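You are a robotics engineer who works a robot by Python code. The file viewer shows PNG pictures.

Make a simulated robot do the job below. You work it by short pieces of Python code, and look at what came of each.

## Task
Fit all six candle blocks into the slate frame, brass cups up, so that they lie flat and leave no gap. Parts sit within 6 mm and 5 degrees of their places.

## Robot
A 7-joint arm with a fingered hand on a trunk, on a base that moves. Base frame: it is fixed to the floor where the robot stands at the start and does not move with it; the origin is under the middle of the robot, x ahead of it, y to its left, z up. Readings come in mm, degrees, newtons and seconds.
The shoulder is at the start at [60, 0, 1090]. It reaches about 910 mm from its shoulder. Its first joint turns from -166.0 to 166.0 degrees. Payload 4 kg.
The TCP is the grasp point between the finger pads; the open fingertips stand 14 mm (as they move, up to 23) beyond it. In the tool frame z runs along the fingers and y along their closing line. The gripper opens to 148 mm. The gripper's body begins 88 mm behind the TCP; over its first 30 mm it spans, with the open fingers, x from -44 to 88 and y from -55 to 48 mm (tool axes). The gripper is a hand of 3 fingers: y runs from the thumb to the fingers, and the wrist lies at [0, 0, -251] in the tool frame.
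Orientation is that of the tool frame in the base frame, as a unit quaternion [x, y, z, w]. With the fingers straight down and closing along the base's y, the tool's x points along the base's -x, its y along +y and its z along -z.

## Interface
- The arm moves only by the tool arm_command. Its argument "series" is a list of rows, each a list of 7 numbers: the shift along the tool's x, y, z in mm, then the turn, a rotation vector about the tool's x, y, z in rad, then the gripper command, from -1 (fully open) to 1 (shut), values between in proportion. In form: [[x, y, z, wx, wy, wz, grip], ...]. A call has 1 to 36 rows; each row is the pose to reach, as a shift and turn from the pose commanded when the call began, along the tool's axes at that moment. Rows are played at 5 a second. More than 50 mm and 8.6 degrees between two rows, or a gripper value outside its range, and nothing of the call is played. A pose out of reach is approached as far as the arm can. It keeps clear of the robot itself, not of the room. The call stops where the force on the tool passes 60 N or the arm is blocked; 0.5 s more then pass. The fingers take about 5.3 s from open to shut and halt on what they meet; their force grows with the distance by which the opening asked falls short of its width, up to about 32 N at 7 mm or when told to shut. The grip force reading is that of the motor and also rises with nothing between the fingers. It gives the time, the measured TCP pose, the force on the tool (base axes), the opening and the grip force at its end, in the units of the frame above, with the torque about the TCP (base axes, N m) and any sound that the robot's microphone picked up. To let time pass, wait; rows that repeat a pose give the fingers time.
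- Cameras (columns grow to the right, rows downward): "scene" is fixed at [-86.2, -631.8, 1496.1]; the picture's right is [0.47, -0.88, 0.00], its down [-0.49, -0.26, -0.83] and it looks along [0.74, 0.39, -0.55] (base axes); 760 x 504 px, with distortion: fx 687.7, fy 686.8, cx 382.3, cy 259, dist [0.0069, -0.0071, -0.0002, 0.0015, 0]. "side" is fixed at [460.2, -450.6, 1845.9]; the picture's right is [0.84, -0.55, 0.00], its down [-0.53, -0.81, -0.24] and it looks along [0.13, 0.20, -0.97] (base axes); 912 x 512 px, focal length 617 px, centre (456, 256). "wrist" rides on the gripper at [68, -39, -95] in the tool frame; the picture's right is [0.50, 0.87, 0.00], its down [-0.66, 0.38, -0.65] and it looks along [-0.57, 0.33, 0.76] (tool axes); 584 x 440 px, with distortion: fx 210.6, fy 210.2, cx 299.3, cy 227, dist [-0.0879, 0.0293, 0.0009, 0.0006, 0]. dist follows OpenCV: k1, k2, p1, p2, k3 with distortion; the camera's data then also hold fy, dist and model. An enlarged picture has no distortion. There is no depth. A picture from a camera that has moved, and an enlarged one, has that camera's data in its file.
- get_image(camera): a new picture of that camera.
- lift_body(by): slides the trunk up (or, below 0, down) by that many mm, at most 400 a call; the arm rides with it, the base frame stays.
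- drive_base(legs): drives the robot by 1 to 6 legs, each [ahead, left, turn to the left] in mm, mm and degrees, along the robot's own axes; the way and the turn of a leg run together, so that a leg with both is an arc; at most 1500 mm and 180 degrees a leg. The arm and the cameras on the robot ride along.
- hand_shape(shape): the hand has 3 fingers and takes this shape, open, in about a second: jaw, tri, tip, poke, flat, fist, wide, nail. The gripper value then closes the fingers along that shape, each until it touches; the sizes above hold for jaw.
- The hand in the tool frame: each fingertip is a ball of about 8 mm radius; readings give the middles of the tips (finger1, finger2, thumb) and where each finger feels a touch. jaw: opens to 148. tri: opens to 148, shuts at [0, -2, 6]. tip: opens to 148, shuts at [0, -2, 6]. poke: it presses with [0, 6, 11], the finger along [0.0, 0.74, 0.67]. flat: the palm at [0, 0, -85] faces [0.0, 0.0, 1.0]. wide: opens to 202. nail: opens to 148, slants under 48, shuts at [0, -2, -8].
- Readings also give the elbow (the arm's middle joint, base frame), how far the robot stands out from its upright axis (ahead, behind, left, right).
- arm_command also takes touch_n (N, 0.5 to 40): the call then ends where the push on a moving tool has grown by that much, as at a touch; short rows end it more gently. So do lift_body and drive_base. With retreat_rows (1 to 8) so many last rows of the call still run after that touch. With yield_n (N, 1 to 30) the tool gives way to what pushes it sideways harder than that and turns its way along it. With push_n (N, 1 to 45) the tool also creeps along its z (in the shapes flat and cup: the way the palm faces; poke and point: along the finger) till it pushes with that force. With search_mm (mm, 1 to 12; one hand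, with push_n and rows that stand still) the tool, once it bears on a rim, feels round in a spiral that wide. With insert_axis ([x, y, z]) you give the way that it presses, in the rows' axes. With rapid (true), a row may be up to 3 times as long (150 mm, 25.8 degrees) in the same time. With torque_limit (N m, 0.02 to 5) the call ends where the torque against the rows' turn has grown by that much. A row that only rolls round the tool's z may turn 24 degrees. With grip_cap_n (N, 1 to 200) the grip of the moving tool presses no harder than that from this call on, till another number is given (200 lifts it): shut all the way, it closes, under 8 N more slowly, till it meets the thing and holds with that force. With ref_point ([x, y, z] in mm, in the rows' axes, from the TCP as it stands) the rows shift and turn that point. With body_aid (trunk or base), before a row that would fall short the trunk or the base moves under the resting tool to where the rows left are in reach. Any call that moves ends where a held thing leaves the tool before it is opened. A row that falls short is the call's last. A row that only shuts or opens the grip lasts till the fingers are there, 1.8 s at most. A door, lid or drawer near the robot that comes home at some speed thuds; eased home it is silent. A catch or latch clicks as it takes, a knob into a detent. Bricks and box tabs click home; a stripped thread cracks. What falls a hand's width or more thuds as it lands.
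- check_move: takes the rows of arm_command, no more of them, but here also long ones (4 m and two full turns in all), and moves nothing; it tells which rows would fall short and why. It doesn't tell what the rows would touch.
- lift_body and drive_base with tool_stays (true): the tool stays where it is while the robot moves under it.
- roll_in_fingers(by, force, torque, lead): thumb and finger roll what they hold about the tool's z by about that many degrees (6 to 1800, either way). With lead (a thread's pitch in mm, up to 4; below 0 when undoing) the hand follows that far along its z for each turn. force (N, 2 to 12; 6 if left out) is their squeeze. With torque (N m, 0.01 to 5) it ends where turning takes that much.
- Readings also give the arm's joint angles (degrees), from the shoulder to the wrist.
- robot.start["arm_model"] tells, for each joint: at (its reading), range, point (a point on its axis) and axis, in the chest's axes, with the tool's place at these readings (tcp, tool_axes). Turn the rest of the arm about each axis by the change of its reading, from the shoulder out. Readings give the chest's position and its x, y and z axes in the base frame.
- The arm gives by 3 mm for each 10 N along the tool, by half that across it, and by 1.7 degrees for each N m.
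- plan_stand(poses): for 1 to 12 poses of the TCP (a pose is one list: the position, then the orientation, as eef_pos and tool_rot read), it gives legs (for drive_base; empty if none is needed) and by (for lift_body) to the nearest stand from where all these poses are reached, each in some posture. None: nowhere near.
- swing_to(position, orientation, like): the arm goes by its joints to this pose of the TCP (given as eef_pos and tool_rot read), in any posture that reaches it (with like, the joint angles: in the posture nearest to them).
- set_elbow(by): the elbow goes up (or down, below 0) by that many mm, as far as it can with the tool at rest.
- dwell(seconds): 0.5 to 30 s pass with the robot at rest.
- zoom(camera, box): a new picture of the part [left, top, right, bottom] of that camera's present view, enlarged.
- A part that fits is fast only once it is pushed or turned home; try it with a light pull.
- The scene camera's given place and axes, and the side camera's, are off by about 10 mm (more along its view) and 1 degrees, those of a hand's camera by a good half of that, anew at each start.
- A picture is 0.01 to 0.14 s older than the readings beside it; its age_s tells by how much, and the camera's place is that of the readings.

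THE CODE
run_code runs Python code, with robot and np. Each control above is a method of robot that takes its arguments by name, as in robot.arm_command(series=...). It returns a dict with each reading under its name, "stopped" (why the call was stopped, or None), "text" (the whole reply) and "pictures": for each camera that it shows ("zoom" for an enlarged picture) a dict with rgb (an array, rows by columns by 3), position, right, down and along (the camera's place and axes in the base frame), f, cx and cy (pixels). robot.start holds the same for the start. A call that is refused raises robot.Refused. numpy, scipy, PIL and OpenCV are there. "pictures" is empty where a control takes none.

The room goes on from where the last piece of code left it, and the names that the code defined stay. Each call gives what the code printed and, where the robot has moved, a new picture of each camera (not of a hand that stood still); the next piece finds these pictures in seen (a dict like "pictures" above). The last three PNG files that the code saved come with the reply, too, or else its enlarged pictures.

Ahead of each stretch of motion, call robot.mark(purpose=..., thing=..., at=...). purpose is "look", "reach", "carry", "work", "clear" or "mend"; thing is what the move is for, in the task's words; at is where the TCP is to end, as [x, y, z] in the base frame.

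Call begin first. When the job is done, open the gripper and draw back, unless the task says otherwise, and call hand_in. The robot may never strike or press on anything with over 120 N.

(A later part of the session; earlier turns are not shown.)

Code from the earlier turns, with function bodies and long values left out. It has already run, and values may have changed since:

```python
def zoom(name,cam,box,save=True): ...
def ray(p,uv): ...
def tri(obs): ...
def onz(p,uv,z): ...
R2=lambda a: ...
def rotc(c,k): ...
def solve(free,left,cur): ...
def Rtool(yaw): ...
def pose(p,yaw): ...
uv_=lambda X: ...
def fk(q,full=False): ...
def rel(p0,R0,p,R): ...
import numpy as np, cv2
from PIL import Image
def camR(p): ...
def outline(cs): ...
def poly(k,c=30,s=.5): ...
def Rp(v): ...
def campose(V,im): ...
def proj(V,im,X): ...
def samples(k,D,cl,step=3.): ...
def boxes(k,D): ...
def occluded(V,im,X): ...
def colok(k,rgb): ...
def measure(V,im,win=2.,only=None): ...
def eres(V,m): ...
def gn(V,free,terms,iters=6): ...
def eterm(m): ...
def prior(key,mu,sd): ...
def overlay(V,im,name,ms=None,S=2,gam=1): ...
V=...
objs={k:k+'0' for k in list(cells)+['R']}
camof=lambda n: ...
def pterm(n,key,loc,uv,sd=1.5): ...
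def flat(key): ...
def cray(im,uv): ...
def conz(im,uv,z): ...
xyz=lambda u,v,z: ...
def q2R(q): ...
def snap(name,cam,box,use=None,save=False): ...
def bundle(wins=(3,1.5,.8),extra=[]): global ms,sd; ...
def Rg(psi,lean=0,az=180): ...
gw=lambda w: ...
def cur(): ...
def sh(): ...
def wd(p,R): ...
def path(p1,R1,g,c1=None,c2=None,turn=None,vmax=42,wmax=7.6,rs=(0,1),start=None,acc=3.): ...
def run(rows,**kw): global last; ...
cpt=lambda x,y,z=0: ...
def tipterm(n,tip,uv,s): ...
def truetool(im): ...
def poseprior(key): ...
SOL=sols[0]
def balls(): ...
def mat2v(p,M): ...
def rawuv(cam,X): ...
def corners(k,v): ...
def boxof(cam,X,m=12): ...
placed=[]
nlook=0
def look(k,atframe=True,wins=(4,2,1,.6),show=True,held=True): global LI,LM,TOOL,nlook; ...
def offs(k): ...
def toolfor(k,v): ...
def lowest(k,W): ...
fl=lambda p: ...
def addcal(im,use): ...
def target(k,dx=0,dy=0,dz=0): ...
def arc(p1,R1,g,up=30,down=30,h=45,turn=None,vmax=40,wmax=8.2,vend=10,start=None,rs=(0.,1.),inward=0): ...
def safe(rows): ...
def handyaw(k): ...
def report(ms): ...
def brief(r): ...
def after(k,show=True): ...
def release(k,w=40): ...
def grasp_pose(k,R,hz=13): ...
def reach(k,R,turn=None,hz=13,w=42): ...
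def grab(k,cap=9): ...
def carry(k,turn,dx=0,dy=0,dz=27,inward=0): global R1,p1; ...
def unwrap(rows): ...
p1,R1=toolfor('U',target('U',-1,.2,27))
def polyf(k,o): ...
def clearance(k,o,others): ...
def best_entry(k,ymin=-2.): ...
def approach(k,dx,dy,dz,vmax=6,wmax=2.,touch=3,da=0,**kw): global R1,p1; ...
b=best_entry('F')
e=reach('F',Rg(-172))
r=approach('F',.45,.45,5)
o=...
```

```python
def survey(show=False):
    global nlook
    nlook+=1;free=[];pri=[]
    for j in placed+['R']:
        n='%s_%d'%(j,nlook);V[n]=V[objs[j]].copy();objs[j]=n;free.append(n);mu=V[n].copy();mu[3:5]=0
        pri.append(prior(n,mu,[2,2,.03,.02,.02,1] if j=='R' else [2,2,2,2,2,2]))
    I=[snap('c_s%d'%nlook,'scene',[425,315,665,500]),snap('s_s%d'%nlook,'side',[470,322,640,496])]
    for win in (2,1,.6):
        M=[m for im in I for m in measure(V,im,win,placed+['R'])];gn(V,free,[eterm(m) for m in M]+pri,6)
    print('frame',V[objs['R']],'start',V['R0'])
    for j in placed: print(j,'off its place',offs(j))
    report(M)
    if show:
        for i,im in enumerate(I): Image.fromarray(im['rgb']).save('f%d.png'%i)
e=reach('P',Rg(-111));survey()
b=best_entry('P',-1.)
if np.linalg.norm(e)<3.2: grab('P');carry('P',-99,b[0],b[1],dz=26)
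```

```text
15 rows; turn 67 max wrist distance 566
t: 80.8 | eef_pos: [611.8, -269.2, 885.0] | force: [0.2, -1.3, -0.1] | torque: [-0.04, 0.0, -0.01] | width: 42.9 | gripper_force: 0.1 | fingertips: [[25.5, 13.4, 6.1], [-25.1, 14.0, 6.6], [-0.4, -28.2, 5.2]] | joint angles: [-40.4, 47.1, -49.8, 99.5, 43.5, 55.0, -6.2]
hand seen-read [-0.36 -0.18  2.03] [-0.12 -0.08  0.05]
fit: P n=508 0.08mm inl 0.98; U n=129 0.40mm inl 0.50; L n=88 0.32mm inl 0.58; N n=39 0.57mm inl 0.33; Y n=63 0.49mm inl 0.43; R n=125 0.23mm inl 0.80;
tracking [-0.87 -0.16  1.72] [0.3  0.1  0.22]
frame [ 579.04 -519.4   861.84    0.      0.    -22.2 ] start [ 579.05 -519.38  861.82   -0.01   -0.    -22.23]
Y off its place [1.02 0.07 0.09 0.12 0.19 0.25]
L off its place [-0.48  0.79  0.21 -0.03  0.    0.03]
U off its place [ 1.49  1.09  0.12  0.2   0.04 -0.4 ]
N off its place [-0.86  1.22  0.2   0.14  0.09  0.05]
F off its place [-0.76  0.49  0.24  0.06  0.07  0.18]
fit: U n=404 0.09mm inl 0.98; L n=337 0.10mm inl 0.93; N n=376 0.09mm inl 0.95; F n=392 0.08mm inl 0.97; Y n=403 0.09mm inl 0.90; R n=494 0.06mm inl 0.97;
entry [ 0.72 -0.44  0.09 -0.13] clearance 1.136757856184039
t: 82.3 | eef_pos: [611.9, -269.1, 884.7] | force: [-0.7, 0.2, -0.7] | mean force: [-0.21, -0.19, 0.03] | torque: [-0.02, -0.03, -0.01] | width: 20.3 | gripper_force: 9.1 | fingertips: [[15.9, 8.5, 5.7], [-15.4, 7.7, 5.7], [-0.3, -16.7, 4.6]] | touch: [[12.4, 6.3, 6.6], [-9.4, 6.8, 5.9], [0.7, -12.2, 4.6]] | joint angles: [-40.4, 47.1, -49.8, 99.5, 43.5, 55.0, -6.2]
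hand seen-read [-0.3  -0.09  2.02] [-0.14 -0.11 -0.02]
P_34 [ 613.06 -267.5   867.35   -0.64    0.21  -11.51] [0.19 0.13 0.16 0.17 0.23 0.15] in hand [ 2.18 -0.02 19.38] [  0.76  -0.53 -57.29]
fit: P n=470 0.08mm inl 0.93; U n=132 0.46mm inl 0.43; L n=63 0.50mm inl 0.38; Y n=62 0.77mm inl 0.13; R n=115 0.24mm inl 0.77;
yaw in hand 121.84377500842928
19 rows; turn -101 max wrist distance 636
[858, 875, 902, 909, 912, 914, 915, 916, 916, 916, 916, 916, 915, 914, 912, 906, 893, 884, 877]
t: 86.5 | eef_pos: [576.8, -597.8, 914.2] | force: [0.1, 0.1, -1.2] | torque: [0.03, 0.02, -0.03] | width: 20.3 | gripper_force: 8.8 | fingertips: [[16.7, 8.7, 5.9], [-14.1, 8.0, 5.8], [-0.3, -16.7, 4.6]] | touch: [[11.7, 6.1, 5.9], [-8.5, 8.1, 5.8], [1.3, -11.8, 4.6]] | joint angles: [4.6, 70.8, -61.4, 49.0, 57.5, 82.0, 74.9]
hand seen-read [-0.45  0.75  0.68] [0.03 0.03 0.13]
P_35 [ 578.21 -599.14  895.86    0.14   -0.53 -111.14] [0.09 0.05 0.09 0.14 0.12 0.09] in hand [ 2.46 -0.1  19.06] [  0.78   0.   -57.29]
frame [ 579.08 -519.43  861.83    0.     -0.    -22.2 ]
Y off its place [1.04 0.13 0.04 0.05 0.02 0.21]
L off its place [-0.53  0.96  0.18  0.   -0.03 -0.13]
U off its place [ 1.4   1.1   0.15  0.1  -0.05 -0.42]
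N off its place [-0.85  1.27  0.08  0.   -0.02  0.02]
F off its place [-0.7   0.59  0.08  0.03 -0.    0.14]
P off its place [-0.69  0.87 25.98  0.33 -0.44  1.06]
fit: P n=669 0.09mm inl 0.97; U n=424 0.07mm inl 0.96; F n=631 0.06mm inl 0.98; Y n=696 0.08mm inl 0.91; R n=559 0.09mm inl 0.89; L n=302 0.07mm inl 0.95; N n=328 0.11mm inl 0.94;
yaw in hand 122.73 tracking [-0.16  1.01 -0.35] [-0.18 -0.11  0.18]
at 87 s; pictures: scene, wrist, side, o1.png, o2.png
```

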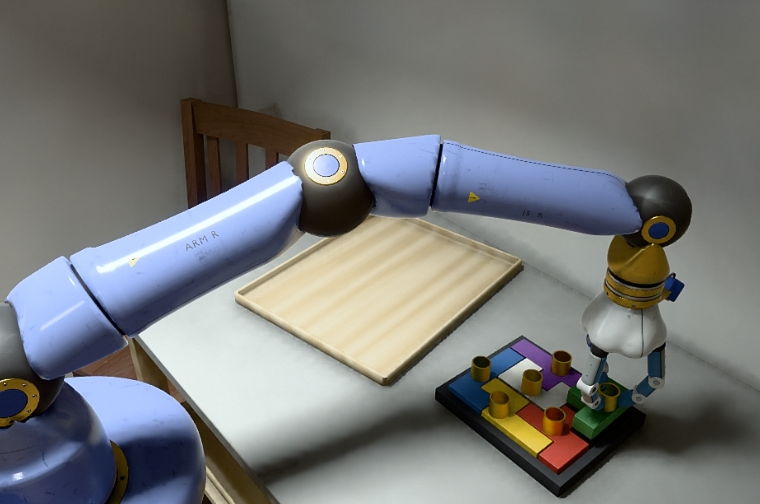

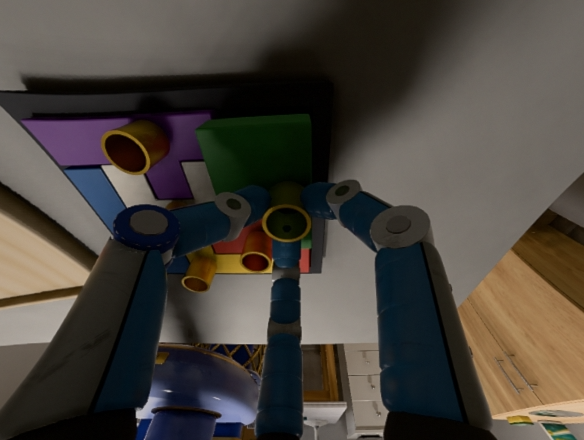

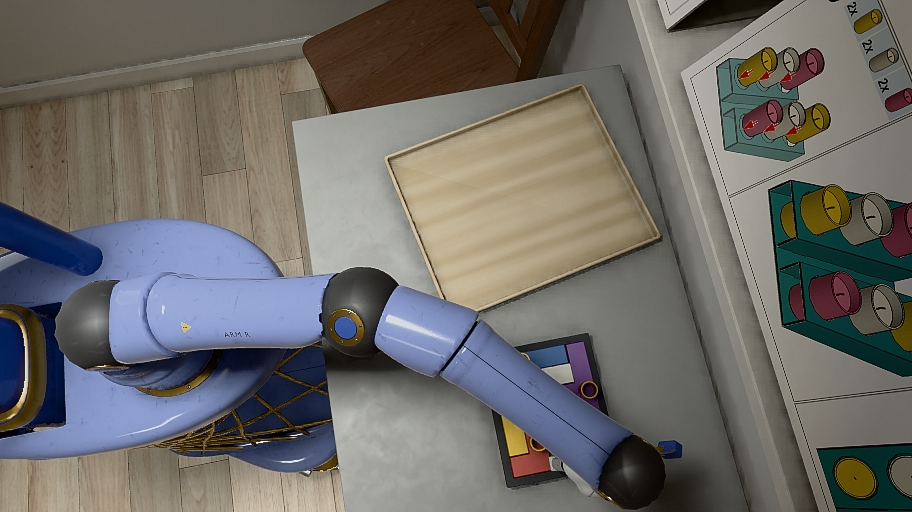

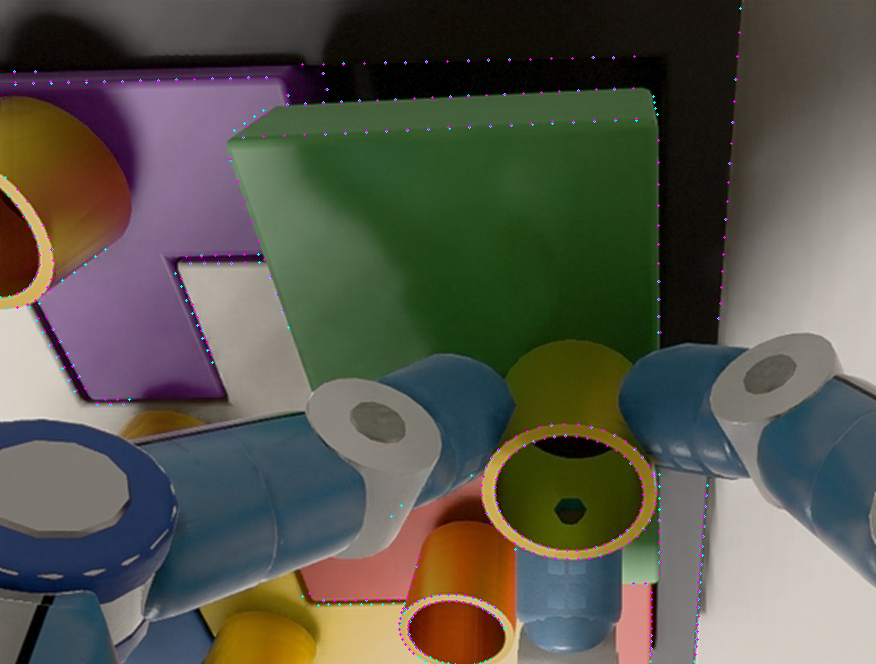

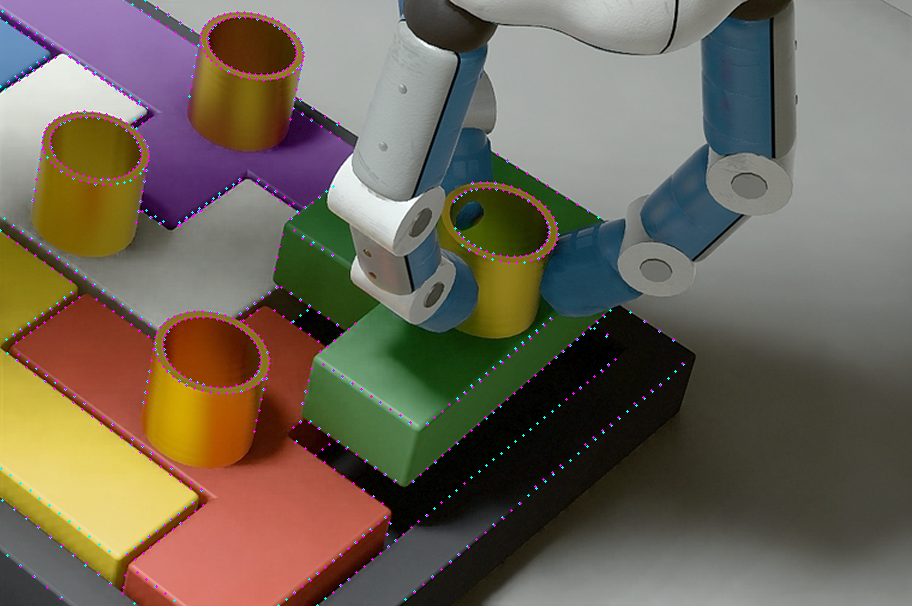

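```python
r=approach('P',0,-.3,15.5,da=-.3);after('P',False);o=offs('P')
if r['stopped'] is None and o[2]<17 and max(abs(o[3:5]))<1.5:
    approach('P',-.4,.1,-0.2,vmax=5,da=-.2);after('P',False);o=offs('P')
    if abs(o[2])<1.1 and max(abs(o[3:5]))<1: release('P',42)
```

```text
3 rows [  0.42  -1.26 -10.47] 631
t: 87.5 | eef_pos: [575.7, -600.3, 902.6] | force: [-0.1, -0.4, -1.6] | torque: [0.03, 0.02, 0.0] | width: 20.3 | gripper_force: 8.7 | fingertips: [[16.7, 8.7, 5.9], [-14.1, 8.0, 5.8], [-0.3, -16.7, 4.6]] | touch: [[11.7, 6.5, 6.4], [-8.6, 7.5, 5.8], [0.6, -12.3, 4.7]] | joint angles: [5.4, 72.2, -61.1, 47.2, 57.4, 82.1, 77.0]
stopped None
hand seen-read [1.06 1.38 1.58] [0.01 0.06 0.11]
P_36 [ 578.32 -601.02  885.16    0.31    0.22 -112.4 ] [0.09 0.05 0.09 0.14 0.12 0.1 ] in hand [ 2.47 -0.06 19.04] [  0.79  -0.08 -57.29]
frame [ 579.05 -519.42  861.83    0.01   -0.    -22.2 ]
Y off its place [1.06 0.12 0.03 0.07 0.04 0.2 ]
L off its place [-0.61  0.89  0.33  0.07 -0.08 -0.06]
U off its place [ 1.45  1.1   0.12  0.08 -0.04 -0.42]
N off its place [-0.89  1.22  0.16 -0.01  0.    0.04]
F off its place [-0.61  0.6   0.03  0.04 -0.02  0.14]
P off its place [ 0.15 -0.82 15.29  0.2   0.32 -0.2 ]
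fit: P n=617 0.08mm inl 0.97; U n=427 0.07mm inl 0.94; N n=325 0.12mm inl 0.92; F n=640 0.07mm inl 0.99; Y n=619 0.08mm inl 0.90; R n=555 0.09mm inl 0.88; L n=284 0.10mm inl 0.96;
yaw in hand 122.77 tracking [-0.01 -0.61 -0.23] [0.34 0.15 0.06]
4 rows [ -0.24   1.17 -15.5 ] 629
t: 88.8 | eef_pos: [577.8, -597.6, 888.8] | force: [-0.3, 0.0, -0.5] | torque: [-0.01, 0.03, 0.01] | width: 20.3 | gripper_force: 9.0 | fingertips: [[16.7, 8.7, 5.9], [-14.1, 8.0, 5.8], [-0.3, -16.7, 4.6]] | touch: [[11.8, 5.2, 5.9], [-9.9, 6.1, 5.5], [1.2, -12.0, 4.9]] | joint angles: [4.4, 72.7, -60.5, 49.8, 57.7, 79.5, 76.0]
stopped None
hand seen-read [-1.24  0.26  0.36] [ 0.12 -0.09  0.07]
P_37 [ 578.   -599.55  869.96   -0.03   -0.07 -112.17] [0.09 0.06 0.09 0.16 0.13 0.11] in hand [ 2.34  0.11 19.24] [  0.81  -0.07 -57.29]
frame [ 579.07 -519.43  861.84    0.     -0.    -22.18]
Y off its place [1.07 0.08 0.01 0.06 0.02 0.2 ]
L off its place [-0.5   0.95  0.18 -0.02 -0.02 -0.11]
U off its place [ 1.4   1.11  0.15  0.13 -0.04 -0.41]
N off its place [-0.77  1.3  -0.03  0.02 -0.04  0.02]
F off its place [-0.59  0.64 -0.04  0.07 -0.06  0.12]
P off its place [-0.74  0.41  0.07 -0.   -0.08  0.02]
fit: P n=494 0.07mm inl 0.99; U n=433 0.07mm inl 0.97; F n=628 0.08mm inl 0.99; Y n=553 0.09mm inl 0.90; R n=611 0.08mm inl 0.91; L n=288 0.08mm inl 0.95; N n=322 0.14mm inl 0.93;
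yaw in hand 123.05 tracking [0.04 0.42 0.48] [-0.05 -0.08 -0.04]
t: 90.2 | eef_pos: [578.0, -597.6, 888.5] | force: [0.1, 0.1, -0.3] | mean force: [-0.11, 0.04, 0.24] | torque: [-0.01, 0.01, 0.04] | width: 40.6 | gripper_force: 0.0 | fingertips: [[24.7, 14.4, 5.8], [-25.1, 14.5, 5.7], [0.5, -29.3, 6.0]] | joint angles: [4.4, 72.7, -60.5, 49.8, 57.7, 79.5, 76.0]
hand seen-read [-1.28  0.24  0.34] [ 0.09 -0.1   0.08]
frame [ 579.08 -519.42  861.84    0.     -0.    -22.17]
Y off its place [ 1.06  0.07  0.02  0.05 -0.02  0.19]
L off its place [-0.46  0.98  0.13  0.03 -0.04 -0.15]
U off its place [ 1.47  1.14  0.08  0.08 -0.03 -0.47]
N off its place [-0.76  1.3  -0.05  0.   -0.05 -0.01]
F off its place [-0.57  0.68 -0.06  0.08 -0.04  0.15]
P off its place [-0.86  0.52  0.04 -0.   -0.03 -0.4 ]
fit: P n=593 0.07mm inl 0.97; U n=425 0.07mm inl 0.96; N n=379 0.14mm inl 0.92; F n=664 0.07mm inl 0.99; Y n=491 0.09mm inl 0.89; R n=605 0.08mm inl 0.90; L n=265 0.08mm inl 0.93;
at 90 s; pictures: scene, wrist, side, o1.png, o2.png
```

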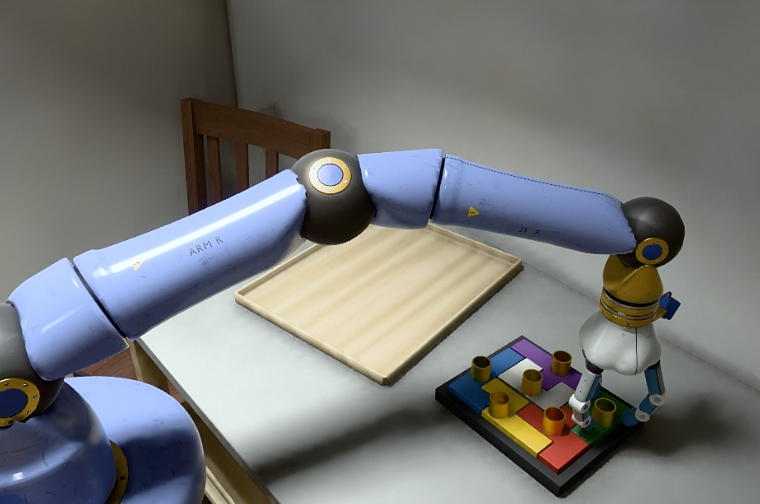

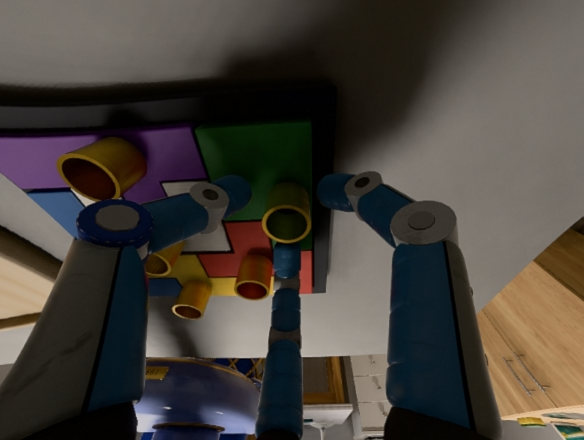

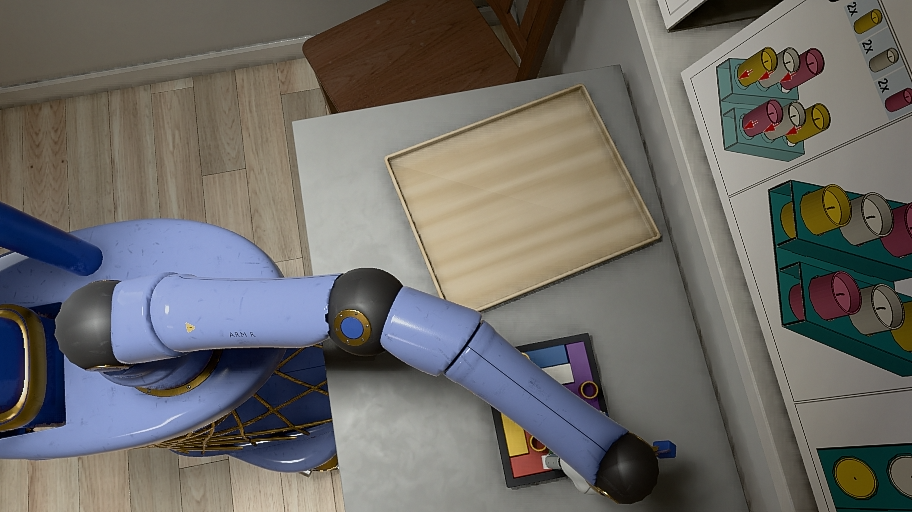

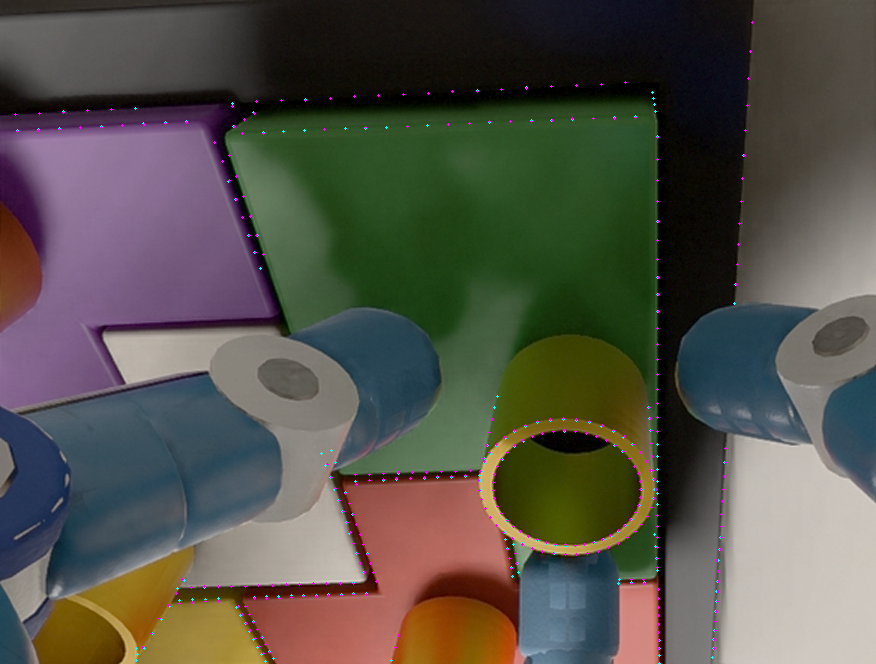

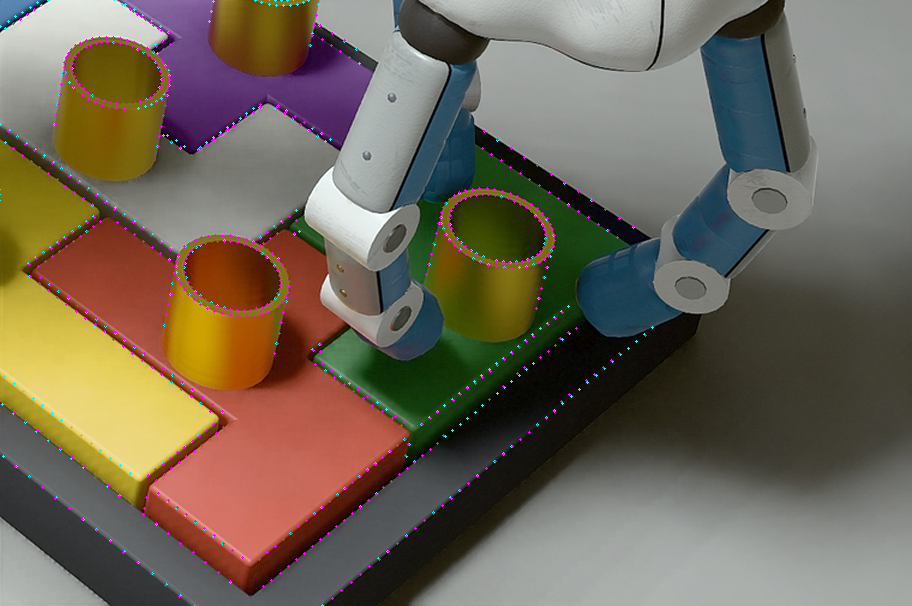

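```python
pe=xyz(560,-130,1030)
rows,W=path(pe,TOOL[1],-1,c1=[0,0,150],start=TOOL,vmax=32)
for r_,w_ in zip(rows,W):
    if w_[0][2]<TOOL[0][2]+45: r_[6]=gw(42)
print([(w_[0]-TOOL[0]).round() for w_ in W[:4]])
robot.mark(purpose='clear',thing='green candle block',at=fl(pe))
run(safe(rows));survey(True)
```

```text
[array([-0.,  0.,  8.]), array([-1.,  2., 27.]), array([-4., 11., 54.]), array([-12.,  28.,  78.])]
t: 93.4 | eef_pos: [468.7, -333.6, 1030.0] | force: [0.1, -0.3, 0.0] | torque: [0.02, 0.04, 0.02] | width: 148.2 | gripper_force: 0.1 | fingertips: [[71.4, 41.4, 6.1], [-71.3, 41.2, 6.0], [0.2, -82.3, 6.0]] | joint angles: [-57.7, 40.9, -93.3, 114.9, 43.3, 72.6, 71.3]
frame [ 579.16 -519.46  861.84    0.      0.    -22.25] start [ 579.05 -519.38  861.82   -0.01   -0.    -22.23]
Y off its place [0.9  0.14 0.06 0.14 0.17 0.31]
L off its place [-0.57  0.95  0.1   0.17 -0.01 -0.01]
U off its place [ 1.34  1.09  0.13  0.18  0.04 -0.34]
N off its place [-1.    1.18  0.2   0.13  0.07  0.09]
F off its place [-0.81  0.45  0.22 -0.    0.05  0.17]
P off its place [-0.98  0.44  0.13  0.17  0.17 -0.29]
fit: U n=392 0.08mm inl 0.98; L n=337 0.10mm inl 0.92; N n=380 0.08mm inl 0.96; P n=347 0.08mm inl 0.94; F n=384 0.10mm inl 0.96; Y n=390 0.10mm inl 0.89; R n=456 0.06mm inl 0.94;
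at 93 s; pictures: scene, wrist, side, f0.png, f1.png
```

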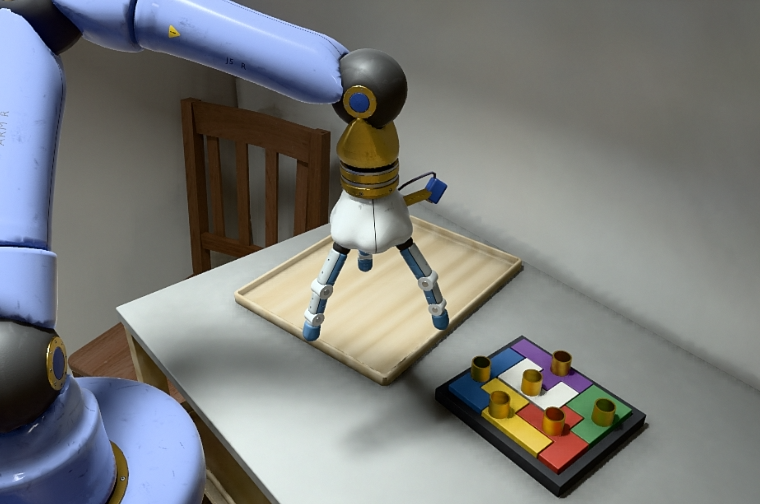

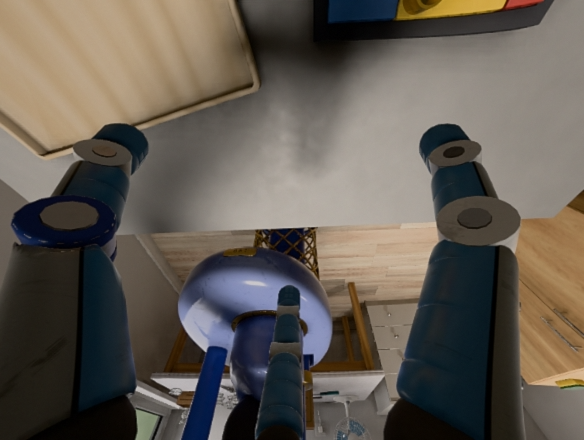

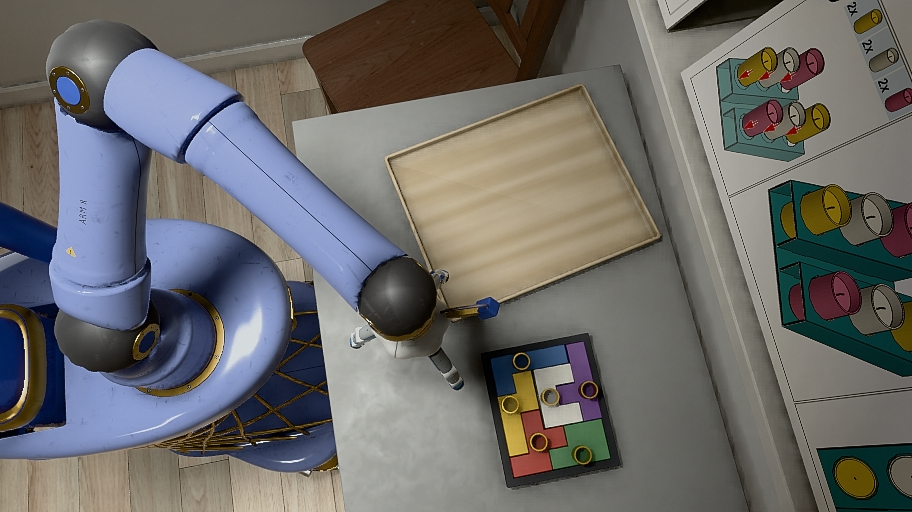

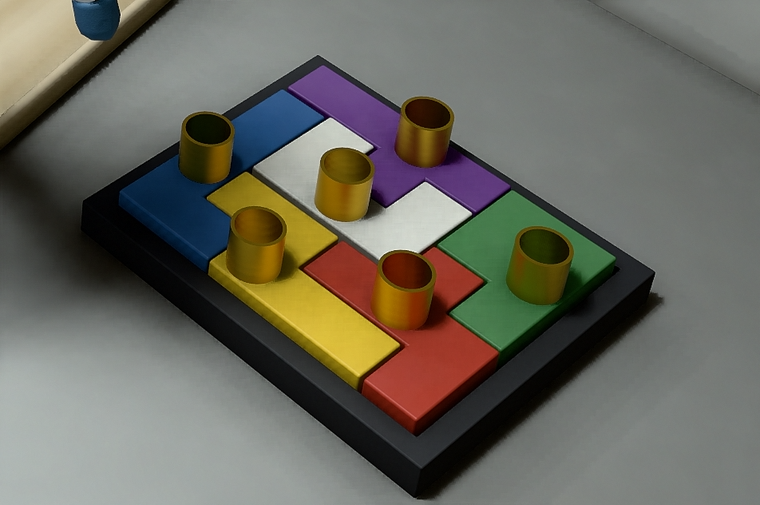

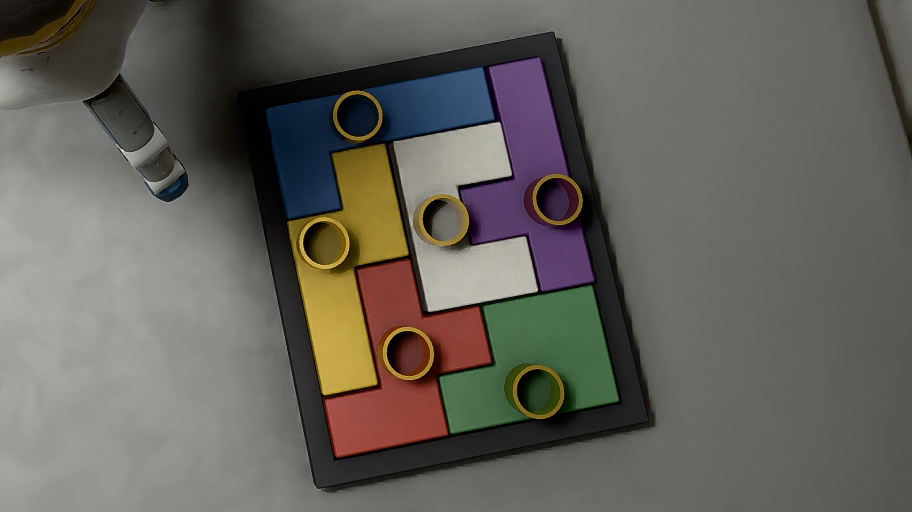

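Request:
hand_in()

```text
Handed in.
```

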